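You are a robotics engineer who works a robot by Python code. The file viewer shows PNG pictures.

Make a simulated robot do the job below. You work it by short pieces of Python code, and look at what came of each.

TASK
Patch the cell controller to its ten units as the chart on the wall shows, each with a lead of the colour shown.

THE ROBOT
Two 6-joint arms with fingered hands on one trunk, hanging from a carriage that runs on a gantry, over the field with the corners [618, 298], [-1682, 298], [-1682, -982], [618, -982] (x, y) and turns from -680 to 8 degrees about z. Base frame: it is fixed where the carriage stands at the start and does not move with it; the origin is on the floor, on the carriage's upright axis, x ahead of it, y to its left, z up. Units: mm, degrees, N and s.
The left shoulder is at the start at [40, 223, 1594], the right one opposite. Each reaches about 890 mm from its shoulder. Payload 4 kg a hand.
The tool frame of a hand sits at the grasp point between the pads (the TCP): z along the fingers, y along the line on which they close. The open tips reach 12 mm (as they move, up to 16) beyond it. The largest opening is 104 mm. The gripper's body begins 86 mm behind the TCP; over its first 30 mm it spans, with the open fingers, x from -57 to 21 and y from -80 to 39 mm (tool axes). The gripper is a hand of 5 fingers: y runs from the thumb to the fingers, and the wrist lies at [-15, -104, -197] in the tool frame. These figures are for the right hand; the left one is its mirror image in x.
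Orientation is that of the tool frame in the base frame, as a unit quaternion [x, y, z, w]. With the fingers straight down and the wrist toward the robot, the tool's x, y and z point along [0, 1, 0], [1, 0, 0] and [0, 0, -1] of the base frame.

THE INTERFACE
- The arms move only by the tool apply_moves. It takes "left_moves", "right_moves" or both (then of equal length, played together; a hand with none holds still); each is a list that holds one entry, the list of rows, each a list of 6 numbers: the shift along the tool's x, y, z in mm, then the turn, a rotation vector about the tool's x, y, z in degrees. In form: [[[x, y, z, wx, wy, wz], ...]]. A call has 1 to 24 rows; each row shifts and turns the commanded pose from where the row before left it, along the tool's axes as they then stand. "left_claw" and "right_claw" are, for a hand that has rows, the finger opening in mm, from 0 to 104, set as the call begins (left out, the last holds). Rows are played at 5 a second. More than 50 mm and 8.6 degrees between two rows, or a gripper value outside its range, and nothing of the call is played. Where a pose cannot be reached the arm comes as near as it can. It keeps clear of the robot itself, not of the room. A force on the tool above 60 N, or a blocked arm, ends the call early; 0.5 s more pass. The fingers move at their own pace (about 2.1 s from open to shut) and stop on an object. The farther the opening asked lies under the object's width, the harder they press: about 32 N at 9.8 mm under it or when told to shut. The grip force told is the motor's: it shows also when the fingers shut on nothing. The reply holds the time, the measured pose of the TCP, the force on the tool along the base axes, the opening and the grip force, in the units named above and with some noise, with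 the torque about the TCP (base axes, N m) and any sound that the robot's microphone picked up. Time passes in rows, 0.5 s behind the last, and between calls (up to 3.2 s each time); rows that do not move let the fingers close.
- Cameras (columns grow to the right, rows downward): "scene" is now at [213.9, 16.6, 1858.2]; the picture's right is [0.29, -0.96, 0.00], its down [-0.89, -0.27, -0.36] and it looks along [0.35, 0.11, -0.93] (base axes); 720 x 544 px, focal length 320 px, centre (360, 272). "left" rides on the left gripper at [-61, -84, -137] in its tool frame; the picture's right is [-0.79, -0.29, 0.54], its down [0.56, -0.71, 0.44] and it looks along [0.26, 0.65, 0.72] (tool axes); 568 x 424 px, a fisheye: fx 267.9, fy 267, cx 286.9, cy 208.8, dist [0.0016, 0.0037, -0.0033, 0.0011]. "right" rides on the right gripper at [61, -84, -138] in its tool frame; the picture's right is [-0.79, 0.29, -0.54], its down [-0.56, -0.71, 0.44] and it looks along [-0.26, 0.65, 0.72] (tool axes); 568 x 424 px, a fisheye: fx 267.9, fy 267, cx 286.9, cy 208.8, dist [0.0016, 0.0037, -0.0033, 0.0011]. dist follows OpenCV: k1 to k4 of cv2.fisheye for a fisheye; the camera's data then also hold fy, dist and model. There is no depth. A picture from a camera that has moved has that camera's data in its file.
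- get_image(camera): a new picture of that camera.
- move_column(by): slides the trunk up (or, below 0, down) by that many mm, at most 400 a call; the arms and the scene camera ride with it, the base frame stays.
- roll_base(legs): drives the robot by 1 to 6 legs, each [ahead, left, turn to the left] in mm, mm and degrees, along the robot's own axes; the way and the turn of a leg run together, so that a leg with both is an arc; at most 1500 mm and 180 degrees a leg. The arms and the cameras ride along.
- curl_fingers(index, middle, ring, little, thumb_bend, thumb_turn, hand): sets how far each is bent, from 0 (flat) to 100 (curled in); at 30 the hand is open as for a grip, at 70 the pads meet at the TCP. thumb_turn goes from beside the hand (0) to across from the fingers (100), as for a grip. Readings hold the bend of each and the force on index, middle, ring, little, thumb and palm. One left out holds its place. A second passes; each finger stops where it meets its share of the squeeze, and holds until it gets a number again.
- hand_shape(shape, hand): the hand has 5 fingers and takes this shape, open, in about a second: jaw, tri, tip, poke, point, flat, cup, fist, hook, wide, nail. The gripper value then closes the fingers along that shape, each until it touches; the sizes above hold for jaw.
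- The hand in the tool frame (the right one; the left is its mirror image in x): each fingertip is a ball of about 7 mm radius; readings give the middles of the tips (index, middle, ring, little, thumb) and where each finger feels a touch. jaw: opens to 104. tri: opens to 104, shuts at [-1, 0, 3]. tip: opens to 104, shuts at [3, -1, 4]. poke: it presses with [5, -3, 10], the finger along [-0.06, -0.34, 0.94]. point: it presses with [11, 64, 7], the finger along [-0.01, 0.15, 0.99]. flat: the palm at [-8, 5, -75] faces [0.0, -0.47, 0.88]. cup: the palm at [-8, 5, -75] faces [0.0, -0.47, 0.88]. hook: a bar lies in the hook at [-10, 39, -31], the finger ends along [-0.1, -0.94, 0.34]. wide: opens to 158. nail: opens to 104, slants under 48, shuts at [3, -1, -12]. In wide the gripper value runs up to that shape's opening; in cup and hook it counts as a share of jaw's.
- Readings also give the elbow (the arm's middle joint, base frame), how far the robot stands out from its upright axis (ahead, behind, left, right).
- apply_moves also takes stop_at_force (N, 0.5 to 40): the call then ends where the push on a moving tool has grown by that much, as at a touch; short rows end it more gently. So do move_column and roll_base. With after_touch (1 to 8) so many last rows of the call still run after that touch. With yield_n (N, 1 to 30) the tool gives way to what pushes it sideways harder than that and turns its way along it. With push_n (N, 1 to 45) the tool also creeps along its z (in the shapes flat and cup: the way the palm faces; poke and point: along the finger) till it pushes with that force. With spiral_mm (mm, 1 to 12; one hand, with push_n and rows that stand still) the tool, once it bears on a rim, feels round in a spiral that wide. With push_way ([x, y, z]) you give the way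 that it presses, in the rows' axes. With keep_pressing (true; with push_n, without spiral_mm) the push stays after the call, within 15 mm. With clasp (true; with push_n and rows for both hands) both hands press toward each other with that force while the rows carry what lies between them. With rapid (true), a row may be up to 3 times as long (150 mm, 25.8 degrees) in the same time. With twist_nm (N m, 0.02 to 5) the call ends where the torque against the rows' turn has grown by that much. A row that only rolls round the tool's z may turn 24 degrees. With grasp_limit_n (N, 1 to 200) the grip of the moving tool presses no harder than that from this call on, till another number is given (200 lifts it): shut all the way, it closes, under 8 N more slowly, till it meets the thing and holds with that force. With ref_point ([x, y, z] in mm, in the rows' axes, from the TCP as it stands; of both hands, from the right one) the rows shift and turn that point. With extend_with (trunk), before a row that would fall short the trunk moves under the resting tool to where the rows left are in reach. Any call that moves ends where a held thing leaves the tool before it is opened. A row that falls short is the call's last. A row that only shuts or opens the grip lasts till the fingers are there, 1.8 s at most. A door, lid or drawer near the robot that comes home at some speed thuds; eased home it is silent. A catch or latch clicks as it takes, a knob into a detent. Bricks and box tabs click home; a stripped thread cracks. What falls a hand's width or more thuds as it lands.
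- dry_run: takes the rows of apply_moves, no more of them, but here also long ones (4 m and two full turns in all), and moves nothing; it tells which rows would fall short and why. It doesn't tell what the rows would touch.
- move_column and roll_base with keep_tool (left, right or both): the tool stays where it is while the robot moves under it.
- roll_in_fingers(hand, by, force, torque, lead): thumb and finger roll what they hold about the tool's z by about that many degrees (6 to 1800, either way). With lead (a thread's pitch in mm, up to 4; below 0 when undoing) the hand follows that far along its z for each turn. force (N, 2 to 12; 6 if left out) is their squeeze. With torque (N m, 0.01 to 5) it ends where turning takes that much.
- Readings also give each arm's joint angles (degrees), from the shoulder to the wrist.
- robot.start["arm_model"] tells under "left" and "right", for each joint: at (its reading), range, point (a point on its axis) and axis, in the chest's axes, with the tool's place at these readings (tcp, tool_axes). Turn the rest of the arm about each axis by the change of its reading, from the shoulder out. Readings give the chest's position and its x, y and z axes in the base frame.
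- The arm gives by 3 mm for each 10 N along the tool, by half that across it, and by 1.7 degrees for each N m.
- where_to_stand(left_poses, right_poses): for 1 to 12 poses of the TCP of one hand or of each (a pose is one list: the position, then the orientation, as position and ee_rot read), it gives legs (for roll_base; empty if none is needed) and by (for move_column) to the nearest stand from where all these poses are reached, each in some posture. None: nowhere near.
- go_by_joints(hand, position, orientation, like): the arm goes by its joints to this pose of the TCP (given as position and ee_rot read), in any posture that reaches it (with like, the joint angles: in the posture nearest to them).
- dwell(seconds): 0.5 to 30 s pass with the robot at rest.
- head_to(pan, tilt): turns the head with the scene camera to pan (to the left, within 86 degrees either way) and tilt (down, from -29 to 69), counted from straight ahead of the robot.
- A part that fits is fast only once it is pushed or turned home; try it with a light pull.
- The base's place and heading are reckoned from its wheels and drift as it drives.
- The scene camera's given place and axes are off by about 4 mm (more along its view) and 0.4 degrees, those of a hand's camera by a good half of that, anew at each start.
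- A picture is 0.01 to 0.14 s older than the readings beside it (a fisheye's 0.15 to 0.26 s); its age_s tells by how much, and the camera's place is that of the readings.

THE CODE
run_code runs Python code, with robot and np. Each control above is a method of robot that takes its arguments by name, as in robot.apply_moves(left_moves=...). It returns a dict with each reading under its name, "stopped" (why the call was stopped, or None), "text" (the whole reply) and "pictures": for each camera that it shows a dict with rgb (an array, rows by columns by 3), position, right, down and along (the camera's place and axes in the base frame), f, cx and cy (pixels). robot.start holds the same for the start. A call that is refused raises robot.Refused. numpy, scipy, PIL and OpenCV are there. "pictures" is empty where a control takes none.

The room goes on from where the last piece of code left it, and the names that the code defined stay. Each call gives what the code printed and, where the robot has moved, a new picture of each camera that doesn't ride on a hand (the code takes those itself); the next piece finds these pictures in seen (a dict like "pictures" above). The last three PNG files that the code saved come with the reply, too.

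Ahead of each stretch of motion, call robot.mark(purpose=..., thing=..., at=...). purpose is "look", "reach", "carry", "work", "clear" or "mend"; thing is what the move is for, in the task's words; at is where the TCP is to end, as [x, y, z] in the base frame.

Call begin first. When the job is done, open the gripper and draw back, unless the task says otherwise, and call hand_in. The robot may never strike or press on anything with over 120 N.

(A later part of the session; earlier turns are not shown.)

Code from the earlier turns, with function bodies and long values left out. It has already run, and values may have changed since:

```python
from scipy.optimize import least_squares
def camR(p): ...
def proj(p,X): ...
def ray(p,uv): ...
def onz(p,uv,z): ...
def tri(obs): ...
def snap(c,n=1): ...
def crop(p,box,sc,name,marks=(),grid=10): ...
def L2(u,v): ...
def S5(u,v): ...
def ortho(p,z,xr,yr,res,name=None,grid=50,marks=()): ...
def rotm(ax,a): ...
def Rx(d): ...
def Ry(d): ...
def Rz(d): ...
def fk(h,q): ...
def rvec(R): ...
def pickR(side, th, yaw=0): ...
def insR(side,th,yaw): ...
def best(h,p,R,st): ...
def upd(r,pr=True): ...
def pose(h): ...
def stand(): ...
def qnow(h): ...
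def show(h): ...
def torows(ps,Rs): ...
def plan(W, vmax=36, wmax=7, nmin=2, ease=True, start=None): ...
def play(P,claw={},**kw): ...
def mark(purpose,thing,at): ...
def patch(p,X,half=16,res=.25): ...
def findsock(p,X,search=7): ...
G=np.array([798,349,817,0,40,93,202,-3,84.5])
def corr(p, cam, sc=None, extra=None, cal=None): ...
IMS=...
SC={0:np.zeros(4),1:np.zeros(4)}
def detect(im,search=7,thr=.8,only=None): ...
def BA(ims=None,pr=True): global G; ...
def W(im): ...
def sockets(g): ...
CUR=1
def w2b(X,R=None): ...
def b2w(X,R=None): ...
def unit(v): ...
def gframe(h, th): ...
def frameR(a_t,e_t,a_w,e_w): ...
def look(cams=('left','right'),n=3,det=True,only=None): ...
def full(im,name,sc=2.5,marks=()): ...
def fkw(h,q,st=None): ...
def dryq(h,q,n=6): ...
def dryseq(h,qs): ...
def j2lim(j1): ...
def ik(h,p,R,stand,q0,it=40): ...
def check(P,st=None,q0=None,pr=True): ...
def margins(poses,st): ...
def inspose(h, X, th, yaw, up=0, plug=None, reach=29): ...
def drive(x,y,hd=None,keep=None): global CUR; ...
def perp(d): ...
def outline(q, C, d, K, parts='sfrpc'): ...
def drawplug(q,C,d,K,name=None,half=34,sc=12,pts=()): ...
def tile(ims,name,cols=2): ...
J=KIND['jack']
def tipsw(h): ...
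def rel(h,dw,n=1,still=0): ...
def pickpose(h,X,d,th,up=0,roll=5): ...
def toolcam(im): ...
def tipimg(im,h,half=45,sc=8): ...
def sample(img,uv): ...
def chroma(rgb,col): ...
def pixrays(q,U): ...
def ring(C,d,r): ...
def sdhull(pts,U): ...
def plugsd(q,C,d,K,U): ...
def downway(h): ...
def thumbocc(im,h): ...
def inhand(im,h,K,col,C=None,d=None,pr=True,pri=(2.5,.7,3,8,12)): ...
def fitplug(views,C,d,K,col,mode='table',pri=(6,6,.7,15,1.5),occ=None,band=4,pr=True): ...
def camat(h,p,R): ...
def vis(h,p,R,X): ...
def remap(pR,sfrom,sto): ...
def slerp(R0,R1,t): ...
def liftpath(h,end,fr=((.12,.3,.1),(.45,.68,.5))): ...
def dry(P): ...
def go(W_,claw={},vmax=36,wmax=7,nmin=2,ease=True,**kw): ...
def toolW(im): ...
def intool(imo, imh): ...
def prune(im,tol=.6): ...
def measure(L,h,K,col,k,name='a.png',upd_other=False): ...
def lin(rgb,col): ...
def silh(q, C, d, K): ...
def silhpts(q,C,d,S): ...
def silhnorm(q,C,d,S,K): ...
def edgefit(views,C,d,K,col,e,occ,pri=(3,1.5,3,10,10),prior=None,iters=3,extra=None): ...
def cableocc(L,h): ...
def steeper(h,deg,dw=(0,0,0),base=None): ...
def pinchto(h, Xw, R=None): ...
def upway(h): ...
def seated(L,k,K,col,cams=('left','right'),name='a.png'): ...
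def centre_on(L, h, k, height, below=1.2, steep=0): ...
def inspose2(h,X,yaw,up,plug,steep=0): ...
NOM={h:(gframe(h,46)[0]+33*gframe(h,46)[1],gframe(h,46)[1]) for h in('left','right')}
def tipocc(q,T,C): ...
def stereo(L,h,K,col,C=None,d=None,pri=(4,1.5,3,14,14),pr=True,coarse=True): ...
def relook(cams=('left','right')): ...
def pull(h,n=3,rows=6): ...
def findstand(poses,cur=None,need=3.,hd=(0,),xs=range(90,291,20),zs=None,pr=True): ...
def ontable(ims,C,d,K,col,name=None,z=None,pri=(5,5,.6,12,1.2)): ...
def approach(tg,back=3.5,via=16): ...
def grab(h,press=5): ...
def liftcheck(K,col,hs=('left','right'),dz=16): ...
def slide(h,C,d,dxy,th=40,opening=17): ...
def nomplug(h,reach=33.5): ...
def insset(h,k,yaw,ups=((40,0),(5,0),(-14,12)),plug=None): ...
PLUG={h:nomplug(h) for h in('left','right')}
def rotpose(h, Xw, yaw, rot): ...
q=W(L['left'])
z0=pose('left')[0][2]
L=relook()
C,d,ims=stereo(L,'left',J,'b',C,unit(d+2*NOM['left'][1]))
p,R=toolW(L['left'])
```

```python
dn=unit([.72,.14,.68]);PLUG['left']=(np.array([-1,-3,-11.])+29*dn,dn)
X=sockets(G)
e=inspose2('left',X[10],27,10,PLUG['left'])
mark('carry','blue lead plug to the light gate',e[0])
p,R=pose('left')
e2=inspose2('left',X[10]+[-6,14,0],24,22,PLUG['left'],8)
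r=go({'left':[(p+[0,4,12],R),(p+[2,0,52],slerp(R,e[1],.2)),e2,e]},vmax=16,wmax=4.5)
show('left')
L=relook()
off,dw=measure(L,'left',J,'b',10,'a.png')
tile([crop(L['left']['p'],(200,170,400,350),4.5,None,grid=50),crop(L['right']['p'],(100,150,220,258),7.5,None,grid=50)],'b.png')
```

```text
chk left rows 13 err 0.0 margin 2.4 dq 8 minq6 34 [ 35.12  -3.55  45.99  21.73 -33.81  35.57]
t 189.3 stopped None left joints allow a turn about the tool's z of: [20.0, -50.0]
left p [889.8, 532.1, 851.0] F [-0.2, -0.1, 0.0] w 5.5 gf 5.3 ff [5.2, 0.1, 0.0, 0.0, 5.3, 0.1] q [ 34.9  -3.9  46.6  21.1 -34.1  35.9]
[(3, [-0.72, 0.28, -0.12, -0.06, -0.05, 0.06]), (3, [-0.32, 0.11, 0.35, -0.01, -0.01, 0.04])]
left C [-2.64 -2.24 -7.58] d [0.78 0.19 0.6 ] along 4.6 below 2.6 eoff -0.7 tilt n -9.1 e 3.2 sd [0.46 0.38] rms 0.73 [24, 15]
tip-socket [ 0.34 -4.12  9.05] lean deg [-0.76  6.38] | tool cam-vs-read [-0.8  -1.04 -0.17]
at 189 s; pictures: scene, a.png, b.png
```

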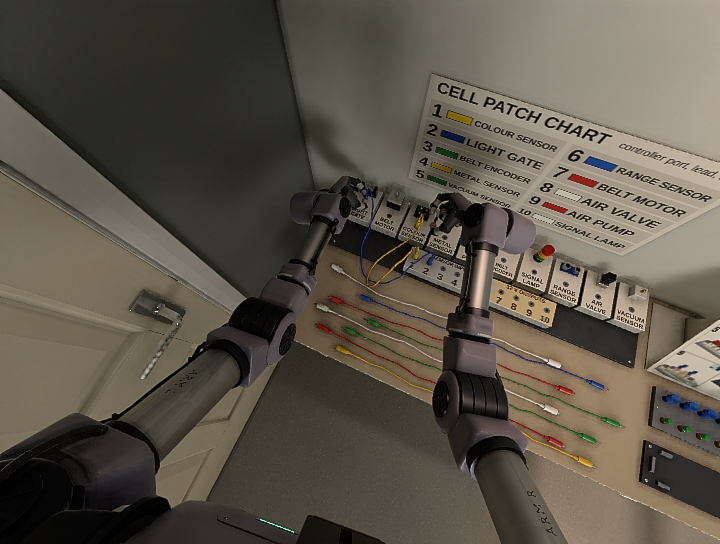

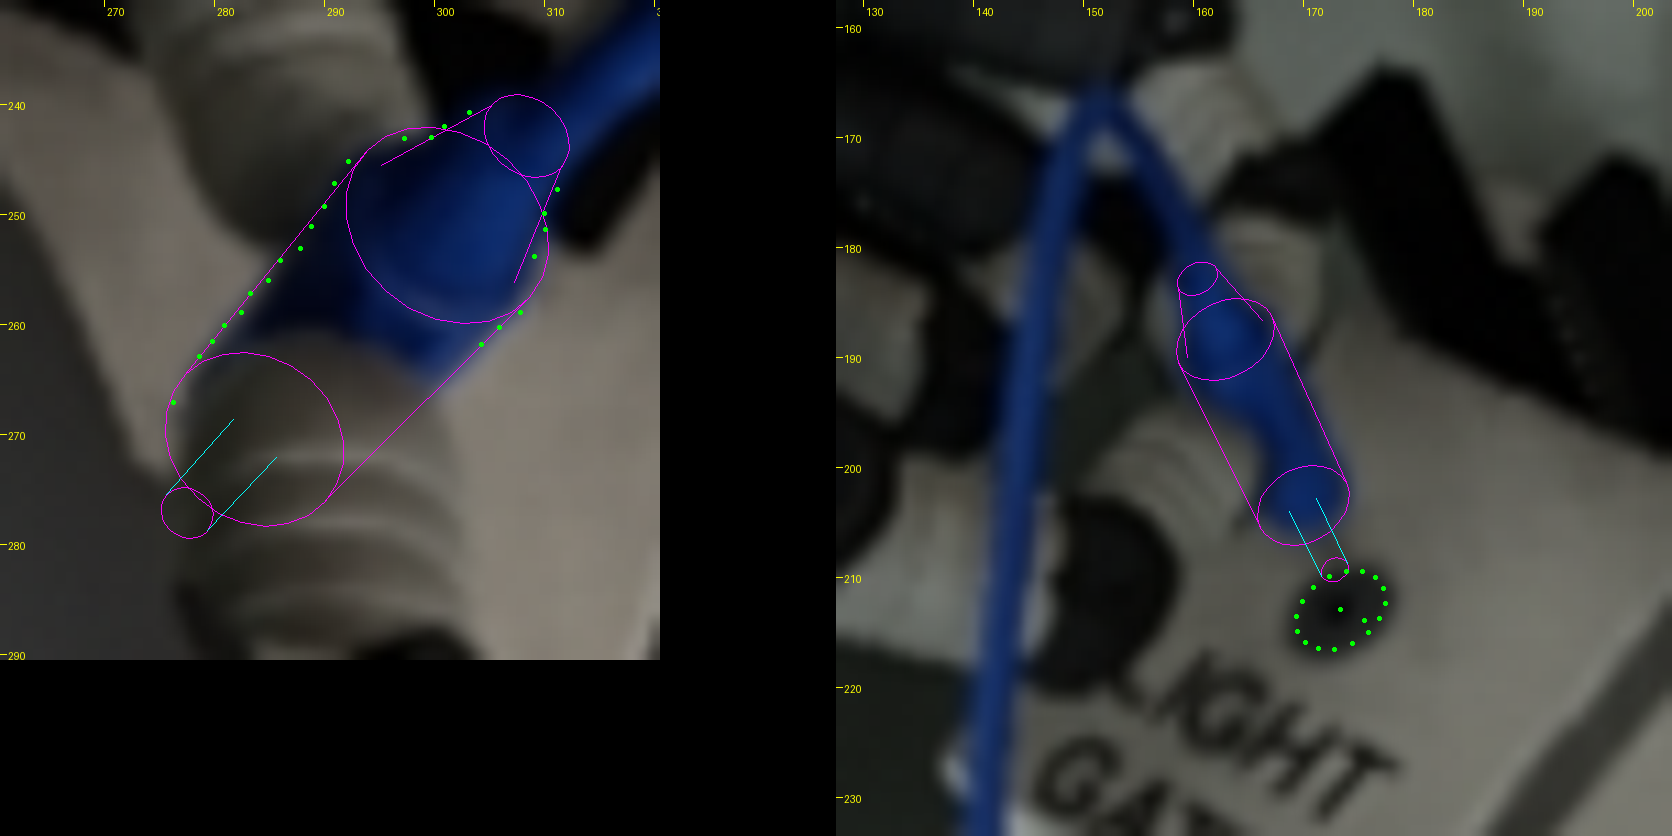

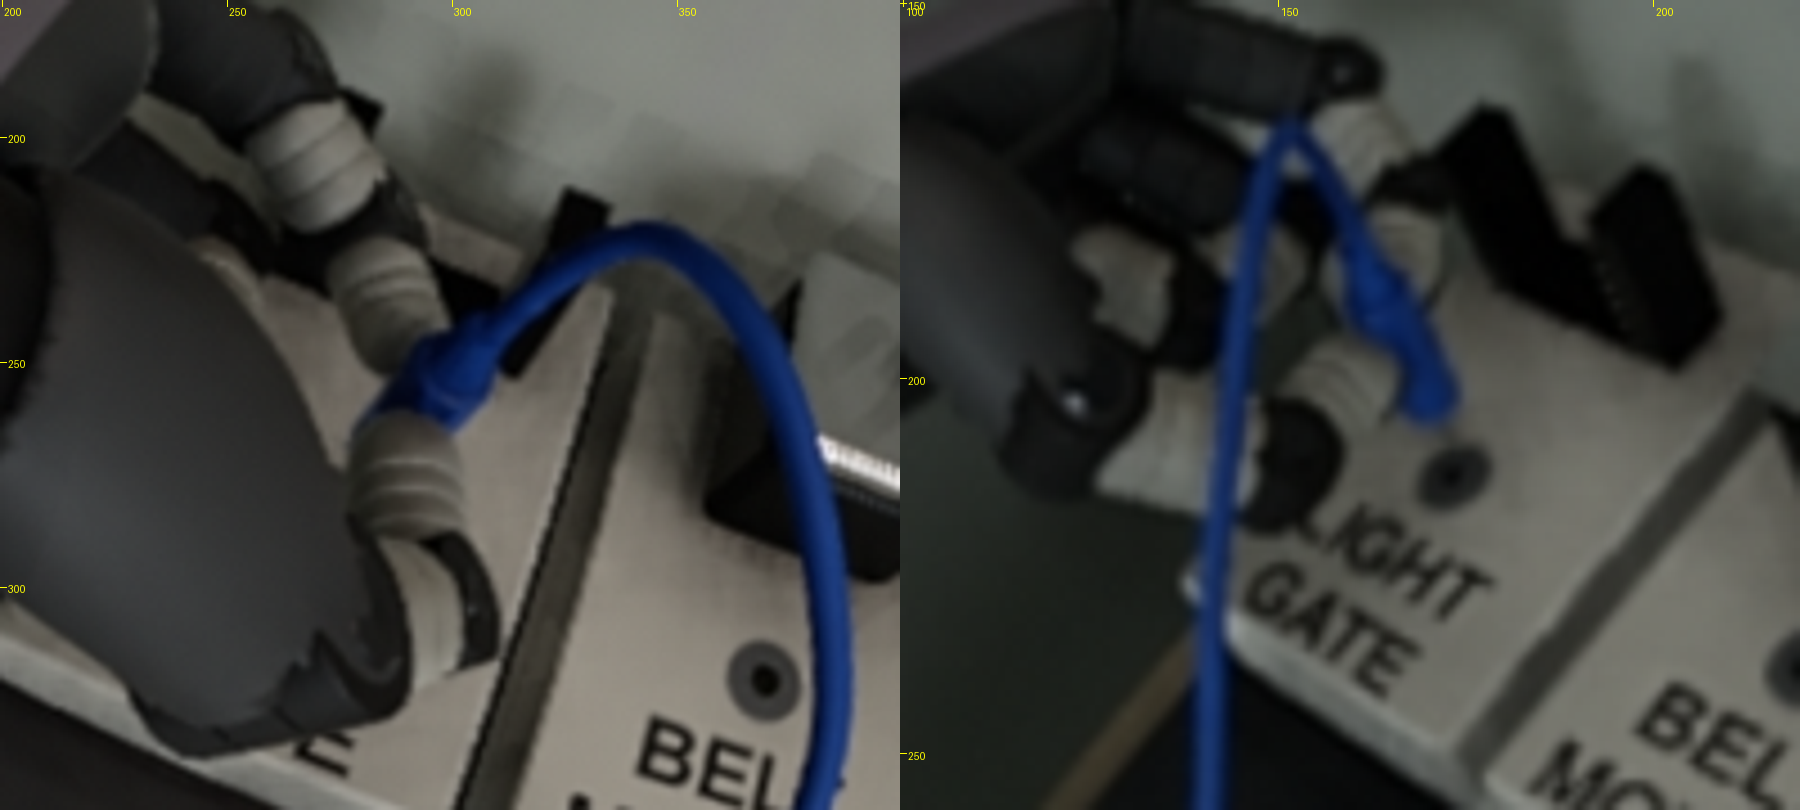

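```python
def align(h,off,dw,up=3,frac=.8,dead=2.):
    p,R=pose(h);tip=p+R@PLUG[h][0]
    ax=np.cross(dw,[0,0,-1.]);an=np.arcsin(np.linalg.norm(ax))
    M=rotm(unit(ax),an*frac) if np.degrees(an)>dead else np.eye(3)
    R1=M@R;t1=tip-Rz(-SC[CUR][3])@np.array(off)+[0,0,up]
    return t1-R1@PLUG[h][0],R1
e=align('left',off,dw,3.2,.75)
print((e[1]@PLUG['left'][1]))
r=go({'left':[e]},nmin=3,ease=False);show('left')
L=relook()
off,dw=measure(L,'left',J,'b',10,'a.png')
```

```text
[-0.    0.03 -1.  ]
 chk left rows 3 err 0.0 margin 6.7 dq 4 minq6 33 [ 36.77  -1.56  42.22  32.73 -32.91  29.79]
t 190.3 stopped None left joints allow a turn about the tool's z of: [10.0, -40.0]
left p [889.8, 538.7, 845.4] F [0.0, 0.2, 0.7] w 5.4 gf 5.6 ff [4.8, 0.0, 0.0, 0.0, 4.7, 0.0] q [ 36.6  -1.5  42.5  32.8 -32.9  29.9]
[(1, [-0.16, 0.05, 0.14, 0.01, -0.04, 0.03]), (3, [-0.26, -0.12, 0.37, 0.03, 0.0, 0.03])]
left C [-1.81 -1.6  -6.71] d [0.76 0.22 0.61] along 4.7 below 3.5 eoff -0.4 tilt n -8.7 e 5.1 sd [0.46 0.43] rms 0.65 [21, 28]
tip-socket [3.47 1.   2.19] lean deg [1.82 1.99] | tool cam-vs-read [ 0.76 -1.04  0.29]
at 190 s; pictures: scene, a.png
```

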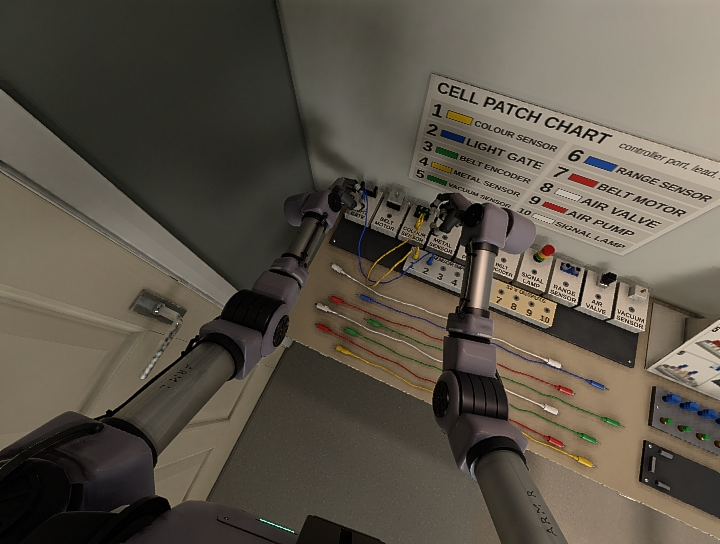

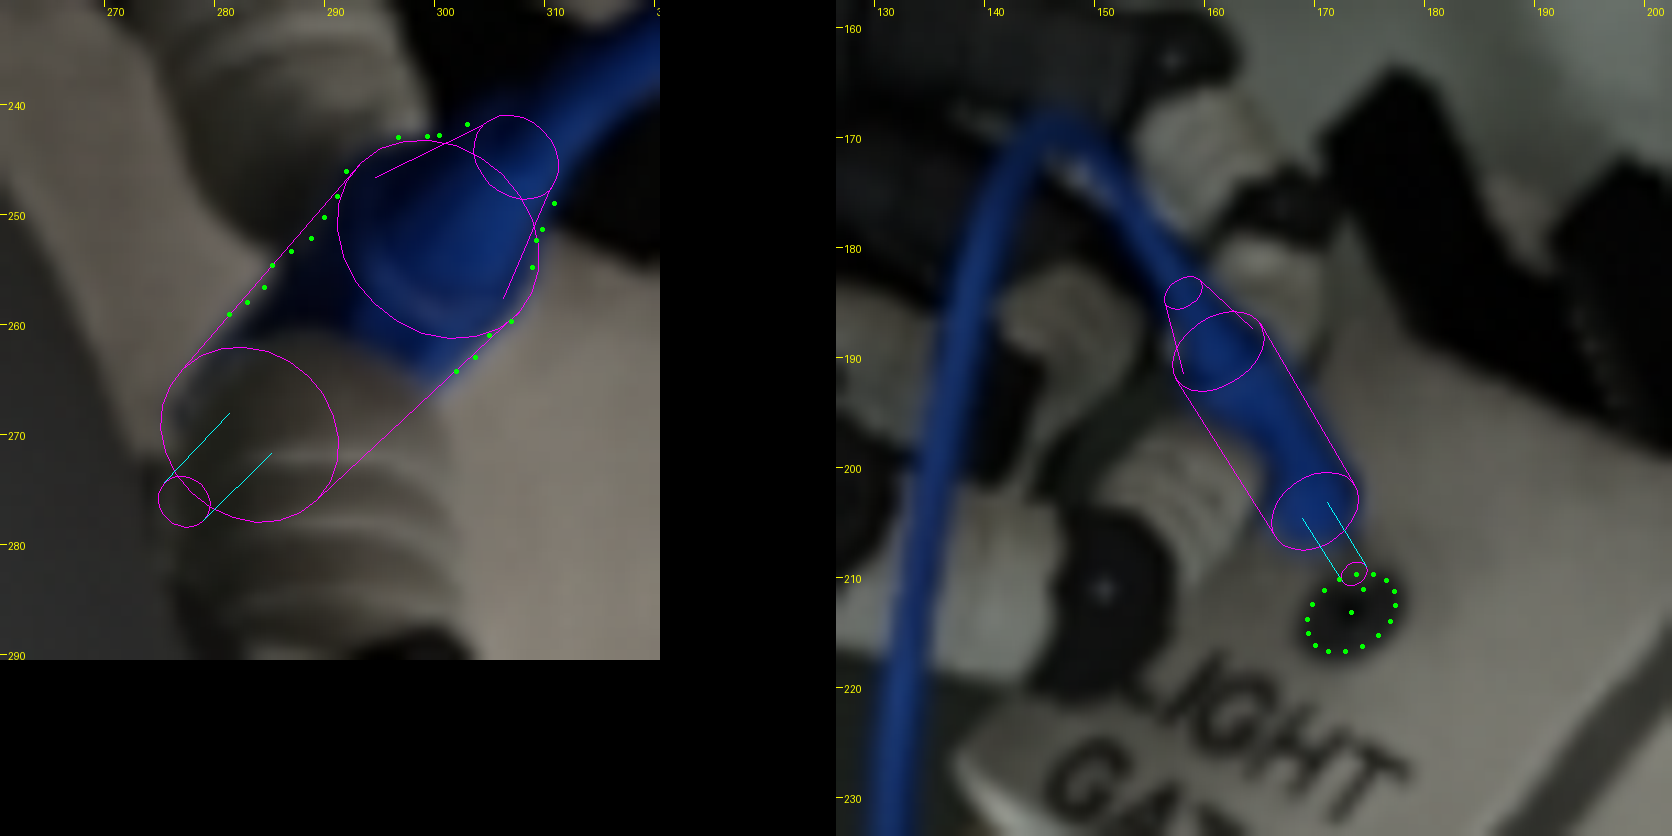

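```python
O=[off]
for i in range(3):
    L=relook();o,dw=measure(L,'left',J,'b',10,'a.png');O.append(o)
print(np.mean(O,0),np.std(O,0))
q=W(L['left']);crop(L['left']['p'],(0,0,568,424),2.6,'b.png',marks=proj(q,sockets(G)),grid=50);print(L['left']['obs'])
```

```text
[(1, [-0.17, 0.05, 0.14, 0.01, -0.04, 0.03]), (3, [-0.18, -0.15, 0.23, 0.03, 0.0, 0.02])]
left C [-1.79 -1.32 -6.51] d [0.77 0.21 0.6 ] along 4.9 below 3.6 eoff -0.1 tilt n -9.4 e 4.3 sd [0.49 0.49] rms 0.55 [21, 15]
tip-socket [3.13 1.16 1.97] lean deg [0.71 2.25] | tool cam-vs-read [ 0.77 -1.03  0.29]
[(1, [-0.17, 0.05, 0.14, 0.01, -0.04, 0.03]), (3, [-0.18, -0.15, 0.23, 0.03, 0.0, 0.02])]
left C [-2.14 -1.57 -6.82] d [0.77 0.21 0.6 ] along 4.4 below 3.6 eoff -0.2 tilt n -8.8 e 4.1 sd [0.47 0.49] rms 0.53 [21, 14]
tip-socket [3.01 0.79 2.45] lean deg [0.84 1.66] | tool cam-vs-read [ 0.77 -1.03  0.29]
[(1, [-0.14, 0.06, 0.1, 0.0, -0.03, 0.03]), (3, [-0.18, -0.15, 0.23, 0.03, 0.0, 0.02])]
left C [-2.18 -1.49 -6.85] d [0.76 0.21 0.61] along 4.4 below 3.5 eoff -0.2 tilt n -8.4 e 4.4 sd [0.49 0.54] rms 0.57 [21, 14]
tip-socket [3.23 0.66 2.51] lean deg [1.25 1.4 ] | tool cam-vs-read [ 0.75 -1.09  0.33]
[3.21 0.9  2.28] [0.17 0.19 0.22]
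{13: array([489.75, 365.26])}
at 190 s; pictures: a.png, b.png
```

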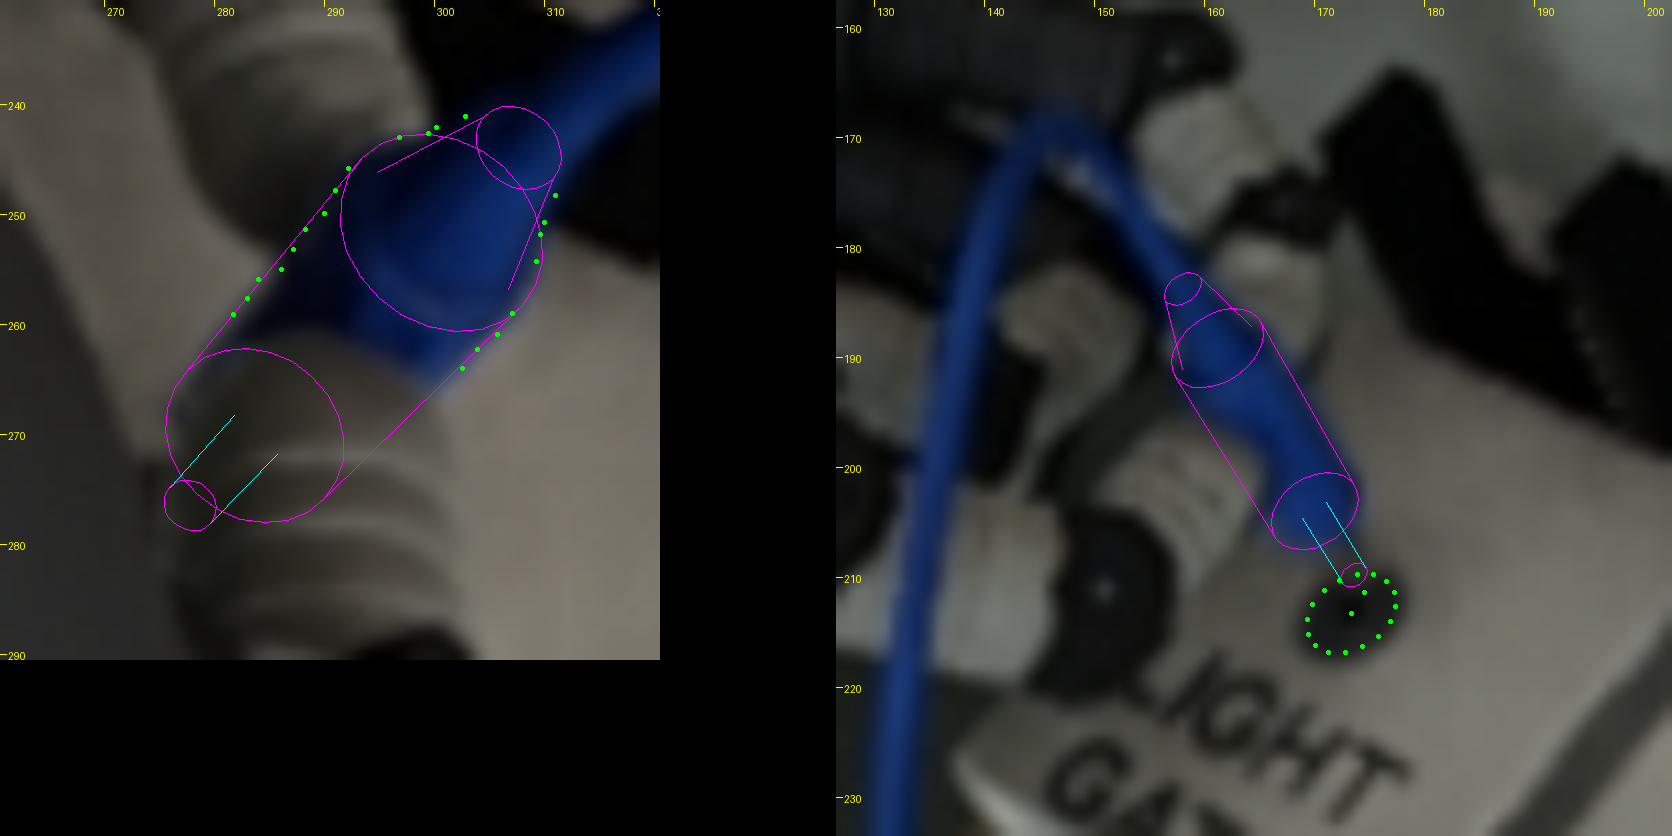

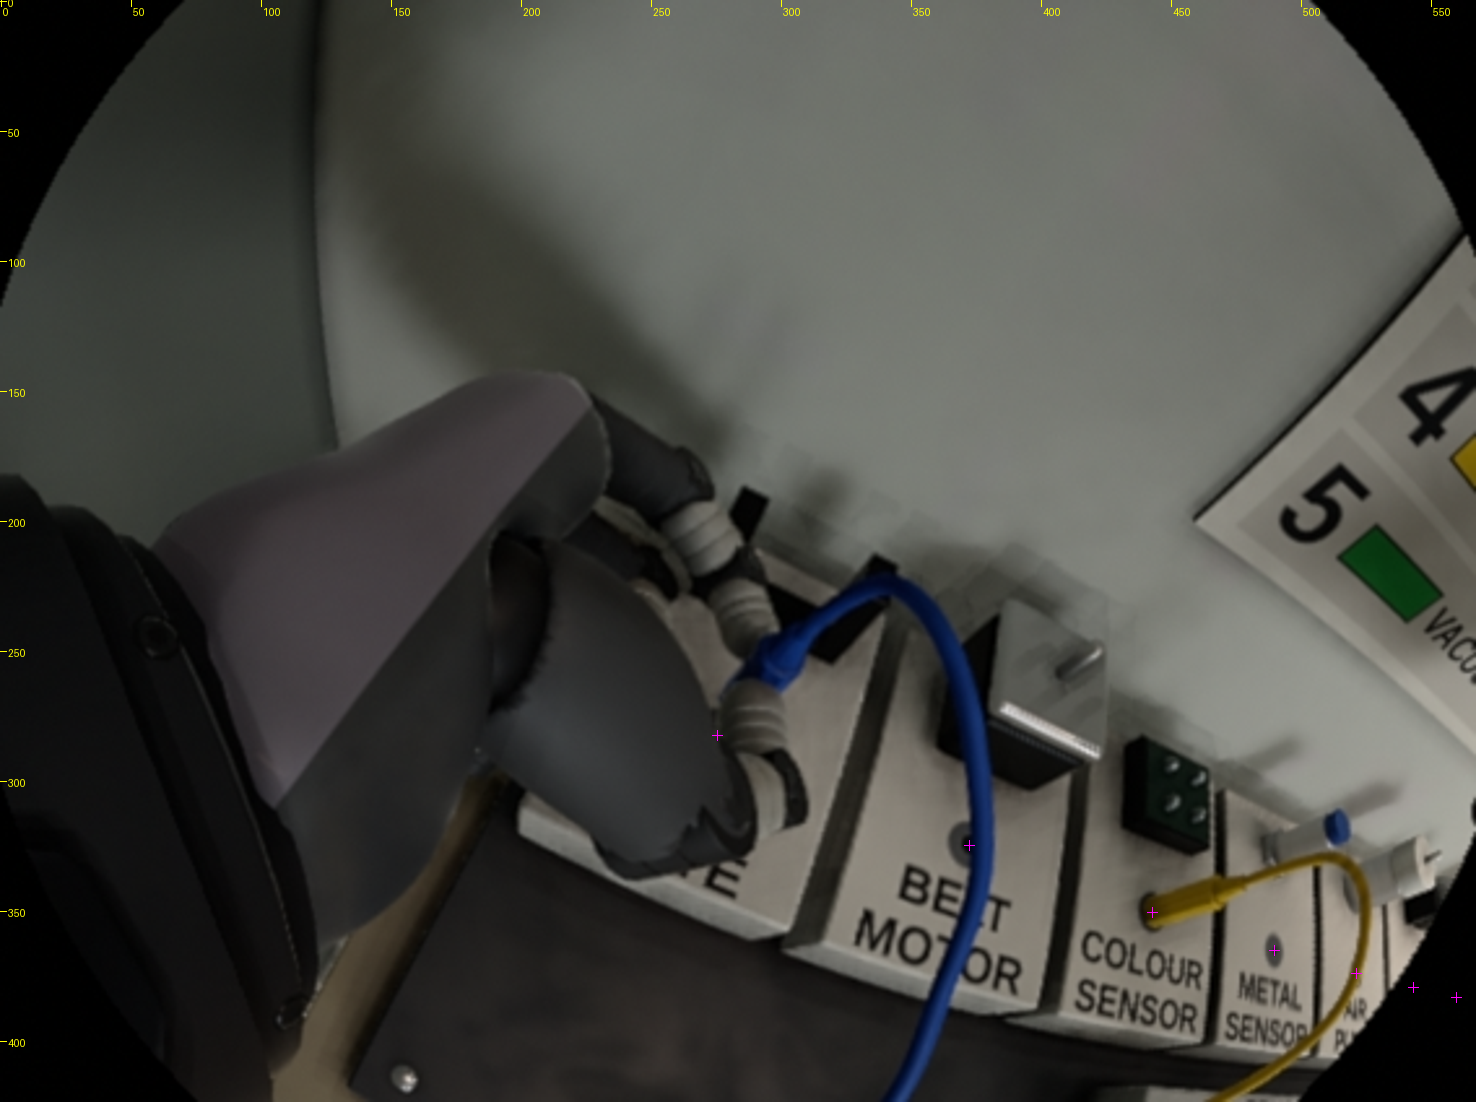

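```python
r=upd(robot.apply_moves(left_moves=[rel('left',(-3.0,-0.7,0),2,0)]));show('left')
L=relook();off,dw=measure(L,'left',J,'b',10,'a.png')
L=relook();off2,dw=measure(L,'left',J,'b',10,'a.png')
```

```text
t 191.2 stopped None left joints allow a turn about the tool's z of: [10.0, -50.0]
left p [887.3, 537.1, 845.1] F [-0.3, -0.2, -0.8] w 5.4 gf 5.3 ff [4.8, 0.0, 0.0, 0.0, 4.6, 0.0] q [ 35.9  -1.6  43.6  32.2 -33.3  30.5]
[(1, [0.06, -0.28, 0.17, 0.06, -0.02, -0.05]), (3, [-0.11, 0.0, 0.19, 0.0, 0.03, 0.04])]
left C [-1.92 -0.42 -5.94] d [0.73 0.26 0.63] along 5.5 below 3.8 eoff 0.5 tilt n -6.9 e 7.3 sd [0.44 0.51] rms 0.59 [24, 15]
tip-socket [2.88 0.32 1.43] lean deg [4.8  1.32] | tool cam-vs-read [0.07 0.1  0.42]
[(1, [0.06, -0.28, 0.17, 0.06, -0.02, -0.05]), (3, [-0.11, 0.0, 0.19, 0.0, 0.03, 0.04])]
left C [-1.94 -0.46 -6.06] d [0.74 0.26 0.62] along 5.4 below 3.8 eoff 0.4 tilt n -7.2 e 7.5 sd [0.45 0.51] rms 0.67 [24, 15]
tip-socket [2.84 0.58 1.53] lean deg [4.83 1.67] | tool cam-vs-read [0.07 0.1  0.42]
at 191 s; pictures: scene, a.png
```

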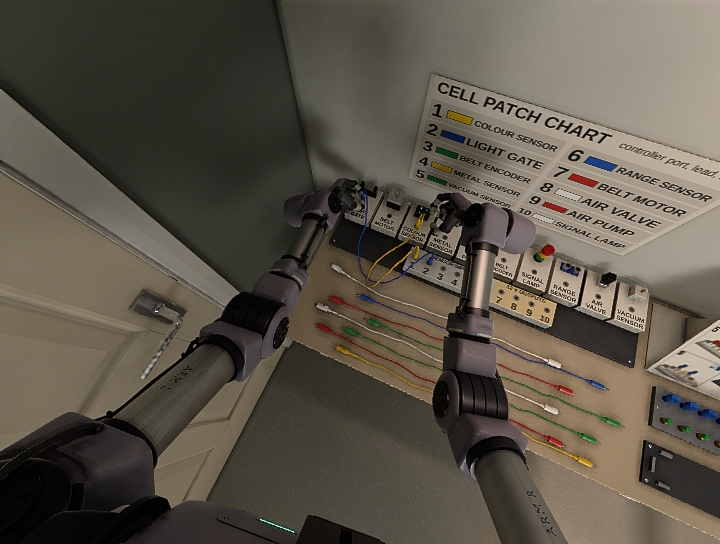

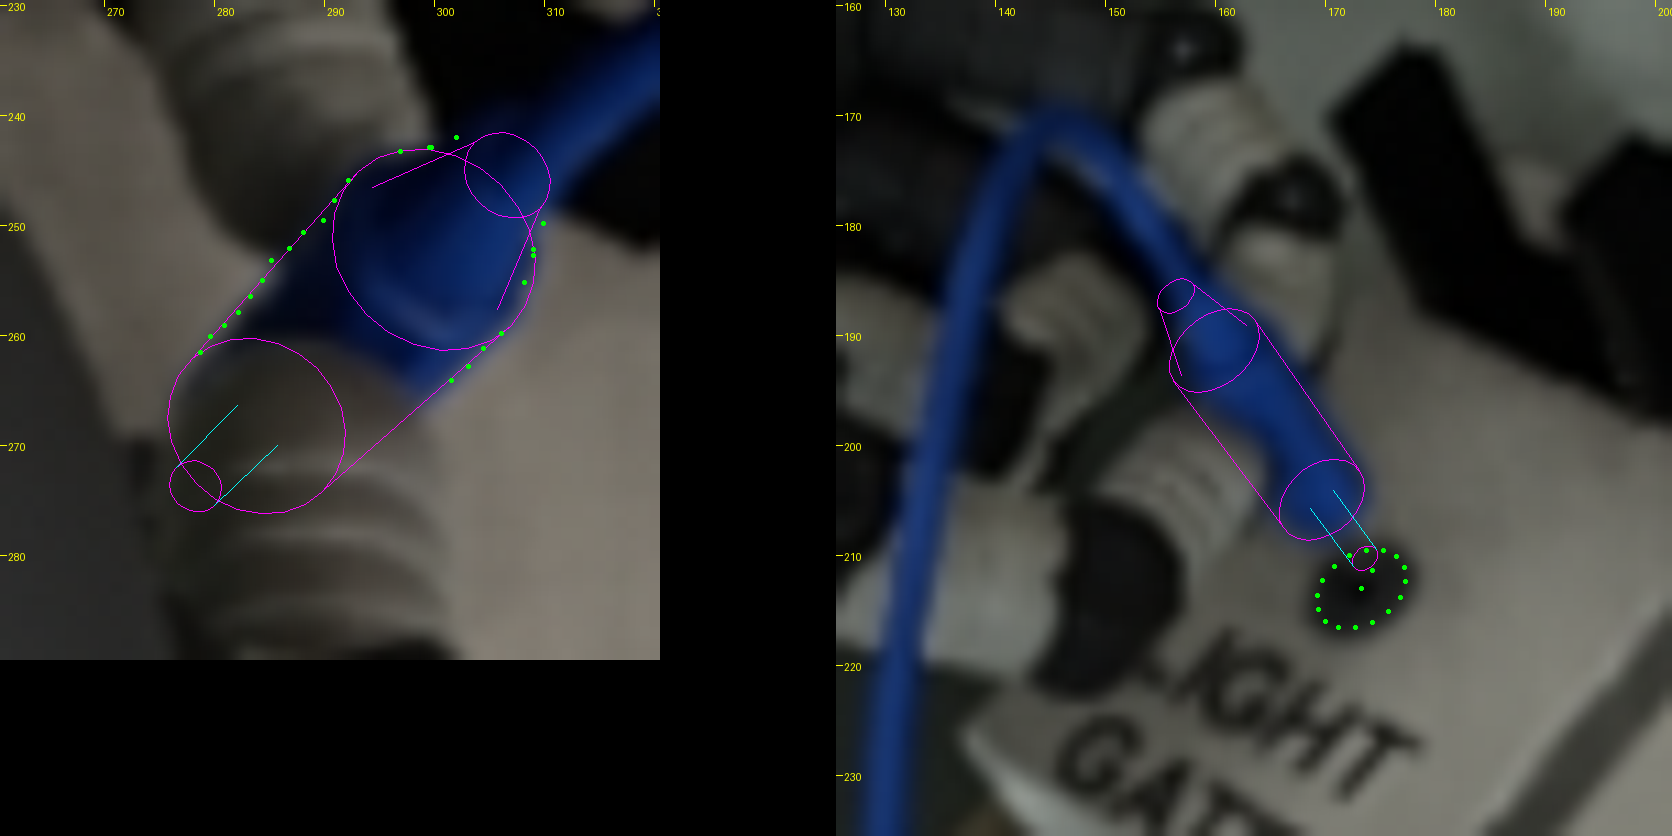

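```python
Ls_=[im for im in IMS if im['cam']=='left'][-7:];Rs_=[im for im in IMS if im['cam']=='right'][-7:]
print([im['tool']['left'][0] for im in Ls_])
avg=lambda l:np.mean([i['p']['rgb'].astype(np.float32) for i in l],0)
LA,LB,RA,RB=avg(Ls_[1:5]),avg(Ls_[5:]),avg(Rs_[1:5]),avg(Rs_[5:])
def up_(a,box,sc,g=.7):
    x0,y0,x1,y1=box;b=(np.clip(a/255*1.6,0,1)**g*255).astype(np.uint8);return crop({'rgb':b},box,sc,None,grid=10)
tile([up_(LA,(265,230,325,290),11),up_(LB,(265,230,325,290),11),up_(RA,(145,178,190,223),14.6),up_(RB,(145,178,190,223),14.6)],'a.png')
def shift(A,B,c,r):
    f=lambda x:(sample(B,U+x)-sample(A,U)).ravel()
    U=np.stack(np.meshgrid(np.arange(-r,r+1),np.arange(-r,r+1)),-1).reshape(-1,2).astype(float);U=U[np.hypot(*U.T)<=r]+c
    return least_squares(f,np.zeros(2),diff_step=None,x_scale=1,jac='3-point').x
for nm,c,r in(('front',(170,204),6),('rear',(161,189),6),('cable',(155,178),5)):print('R',nm,shift(lin(RA,'b'),lin(RB,'b'),np.array(c),r))
print('thumb',shift(RA,RB,np.array([155,207]),9),'index',shift(RA,RB,np.array([160,172]),8))
for nm,c,r in(('front',(284,257),6),('rear',(302,251),12)):print('L',nm,shift(lin(LA,'b'),lin(LB,'b'),np.array(c),r))
print(Ls_[1]['tips']['left'][[0,4]],Ls_[-1]['tips']['left'][[0,4]])
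```

```text
[array([889.8, 532.1, 851. ]), array([889.8, 538.7, 845.4]), array([889.8, 538.7, 845.4]), array([889.8, 538.7, 845.4]), array([889.8, 538.7, 845.4]), array([887.3, 537.1, 845.1]), array([887.3, 537.1, 845.1])]
R front [0. 0.]
R rear [0. 0.]
R cable [0. 0.]
thumb [0. 0.] index [0. 0.]
L front [0. 0.]
L rear [0. 0.]
[[ -7.4   7.7 -12.4]
 [  0.5 -11.2 -12.3]] [[ -7.4   7.7 -12.4]
 [  0.5 -11.2 -12.3]]
at 191 s; pictures: a.png
```

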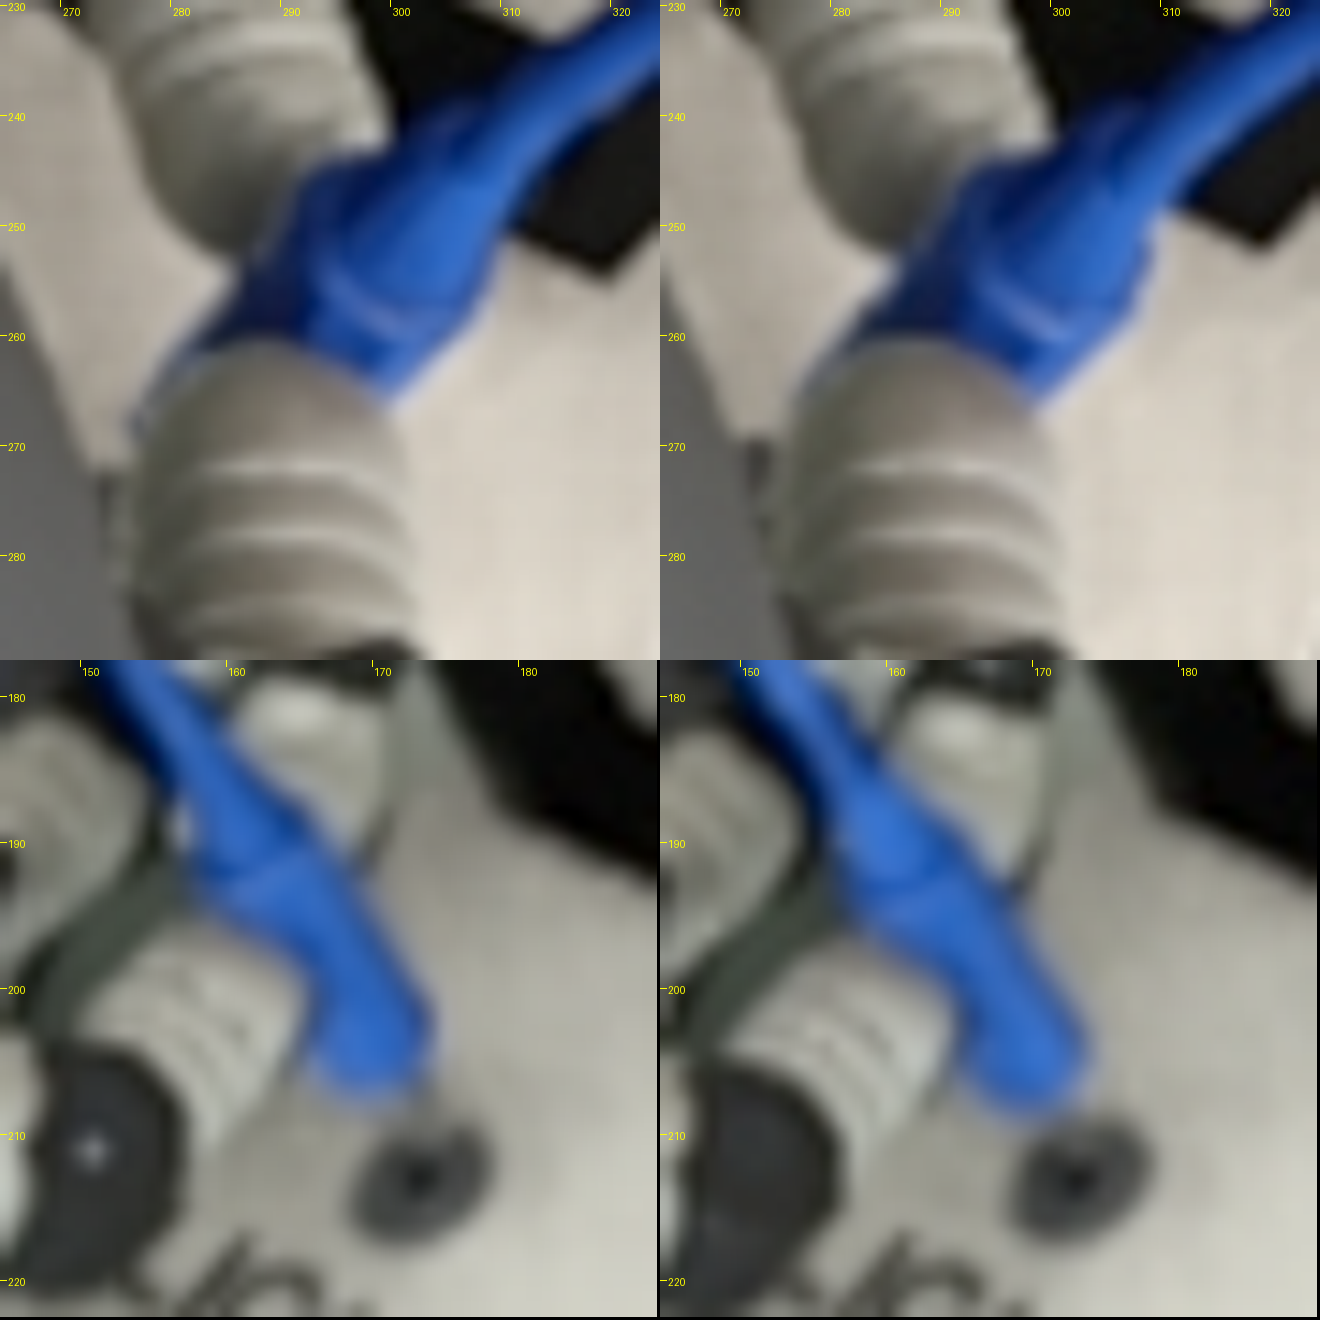

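```python
def ch(a,f,box,sc):
    v=f(a);x0,y0,x1,y1=box;s=v[y0:y1,x0:x1];v=np.clip((v-s.min())/(s.max()-s.min()),0,1)*255
    return crop({'rgb':np.dstack([v]*3).astype(np.uint8)},box,sc,None,grid=10)
bx=(145,178,190,223);bl=(265,230,325,290)
Y=lambda a:a@np.array([.299,.587,.114])
tile([ch(RB,lambda a:a[...,0],bx,12),ch(RB,Y,bx,12),ch(RB,lambda a:lin(a,'b'),bx,12),ch(LB,lambda a:a[...,0],bl,9),ch(LB,Y,bl,9),ch(LB,lambda a:lin(a,'b'),bl,9)],'a.png',3)
print(RB[200,160:180].round().astype(int).T)
```

```text
[[ 76  68  60  50  34  16  12  15  17  18  19  27  46  68  78  85  89  92  93  92]
 [ 75  68  62  56  44  33  36  42  45  44  40  42  56  71  78  85  88  91  92  91]
 [ 70  67  66  68  68  72  86  99 104 100  90  78  75  78  76  78  80  83  84  84]]
at 191 s; pictures: a.png
```

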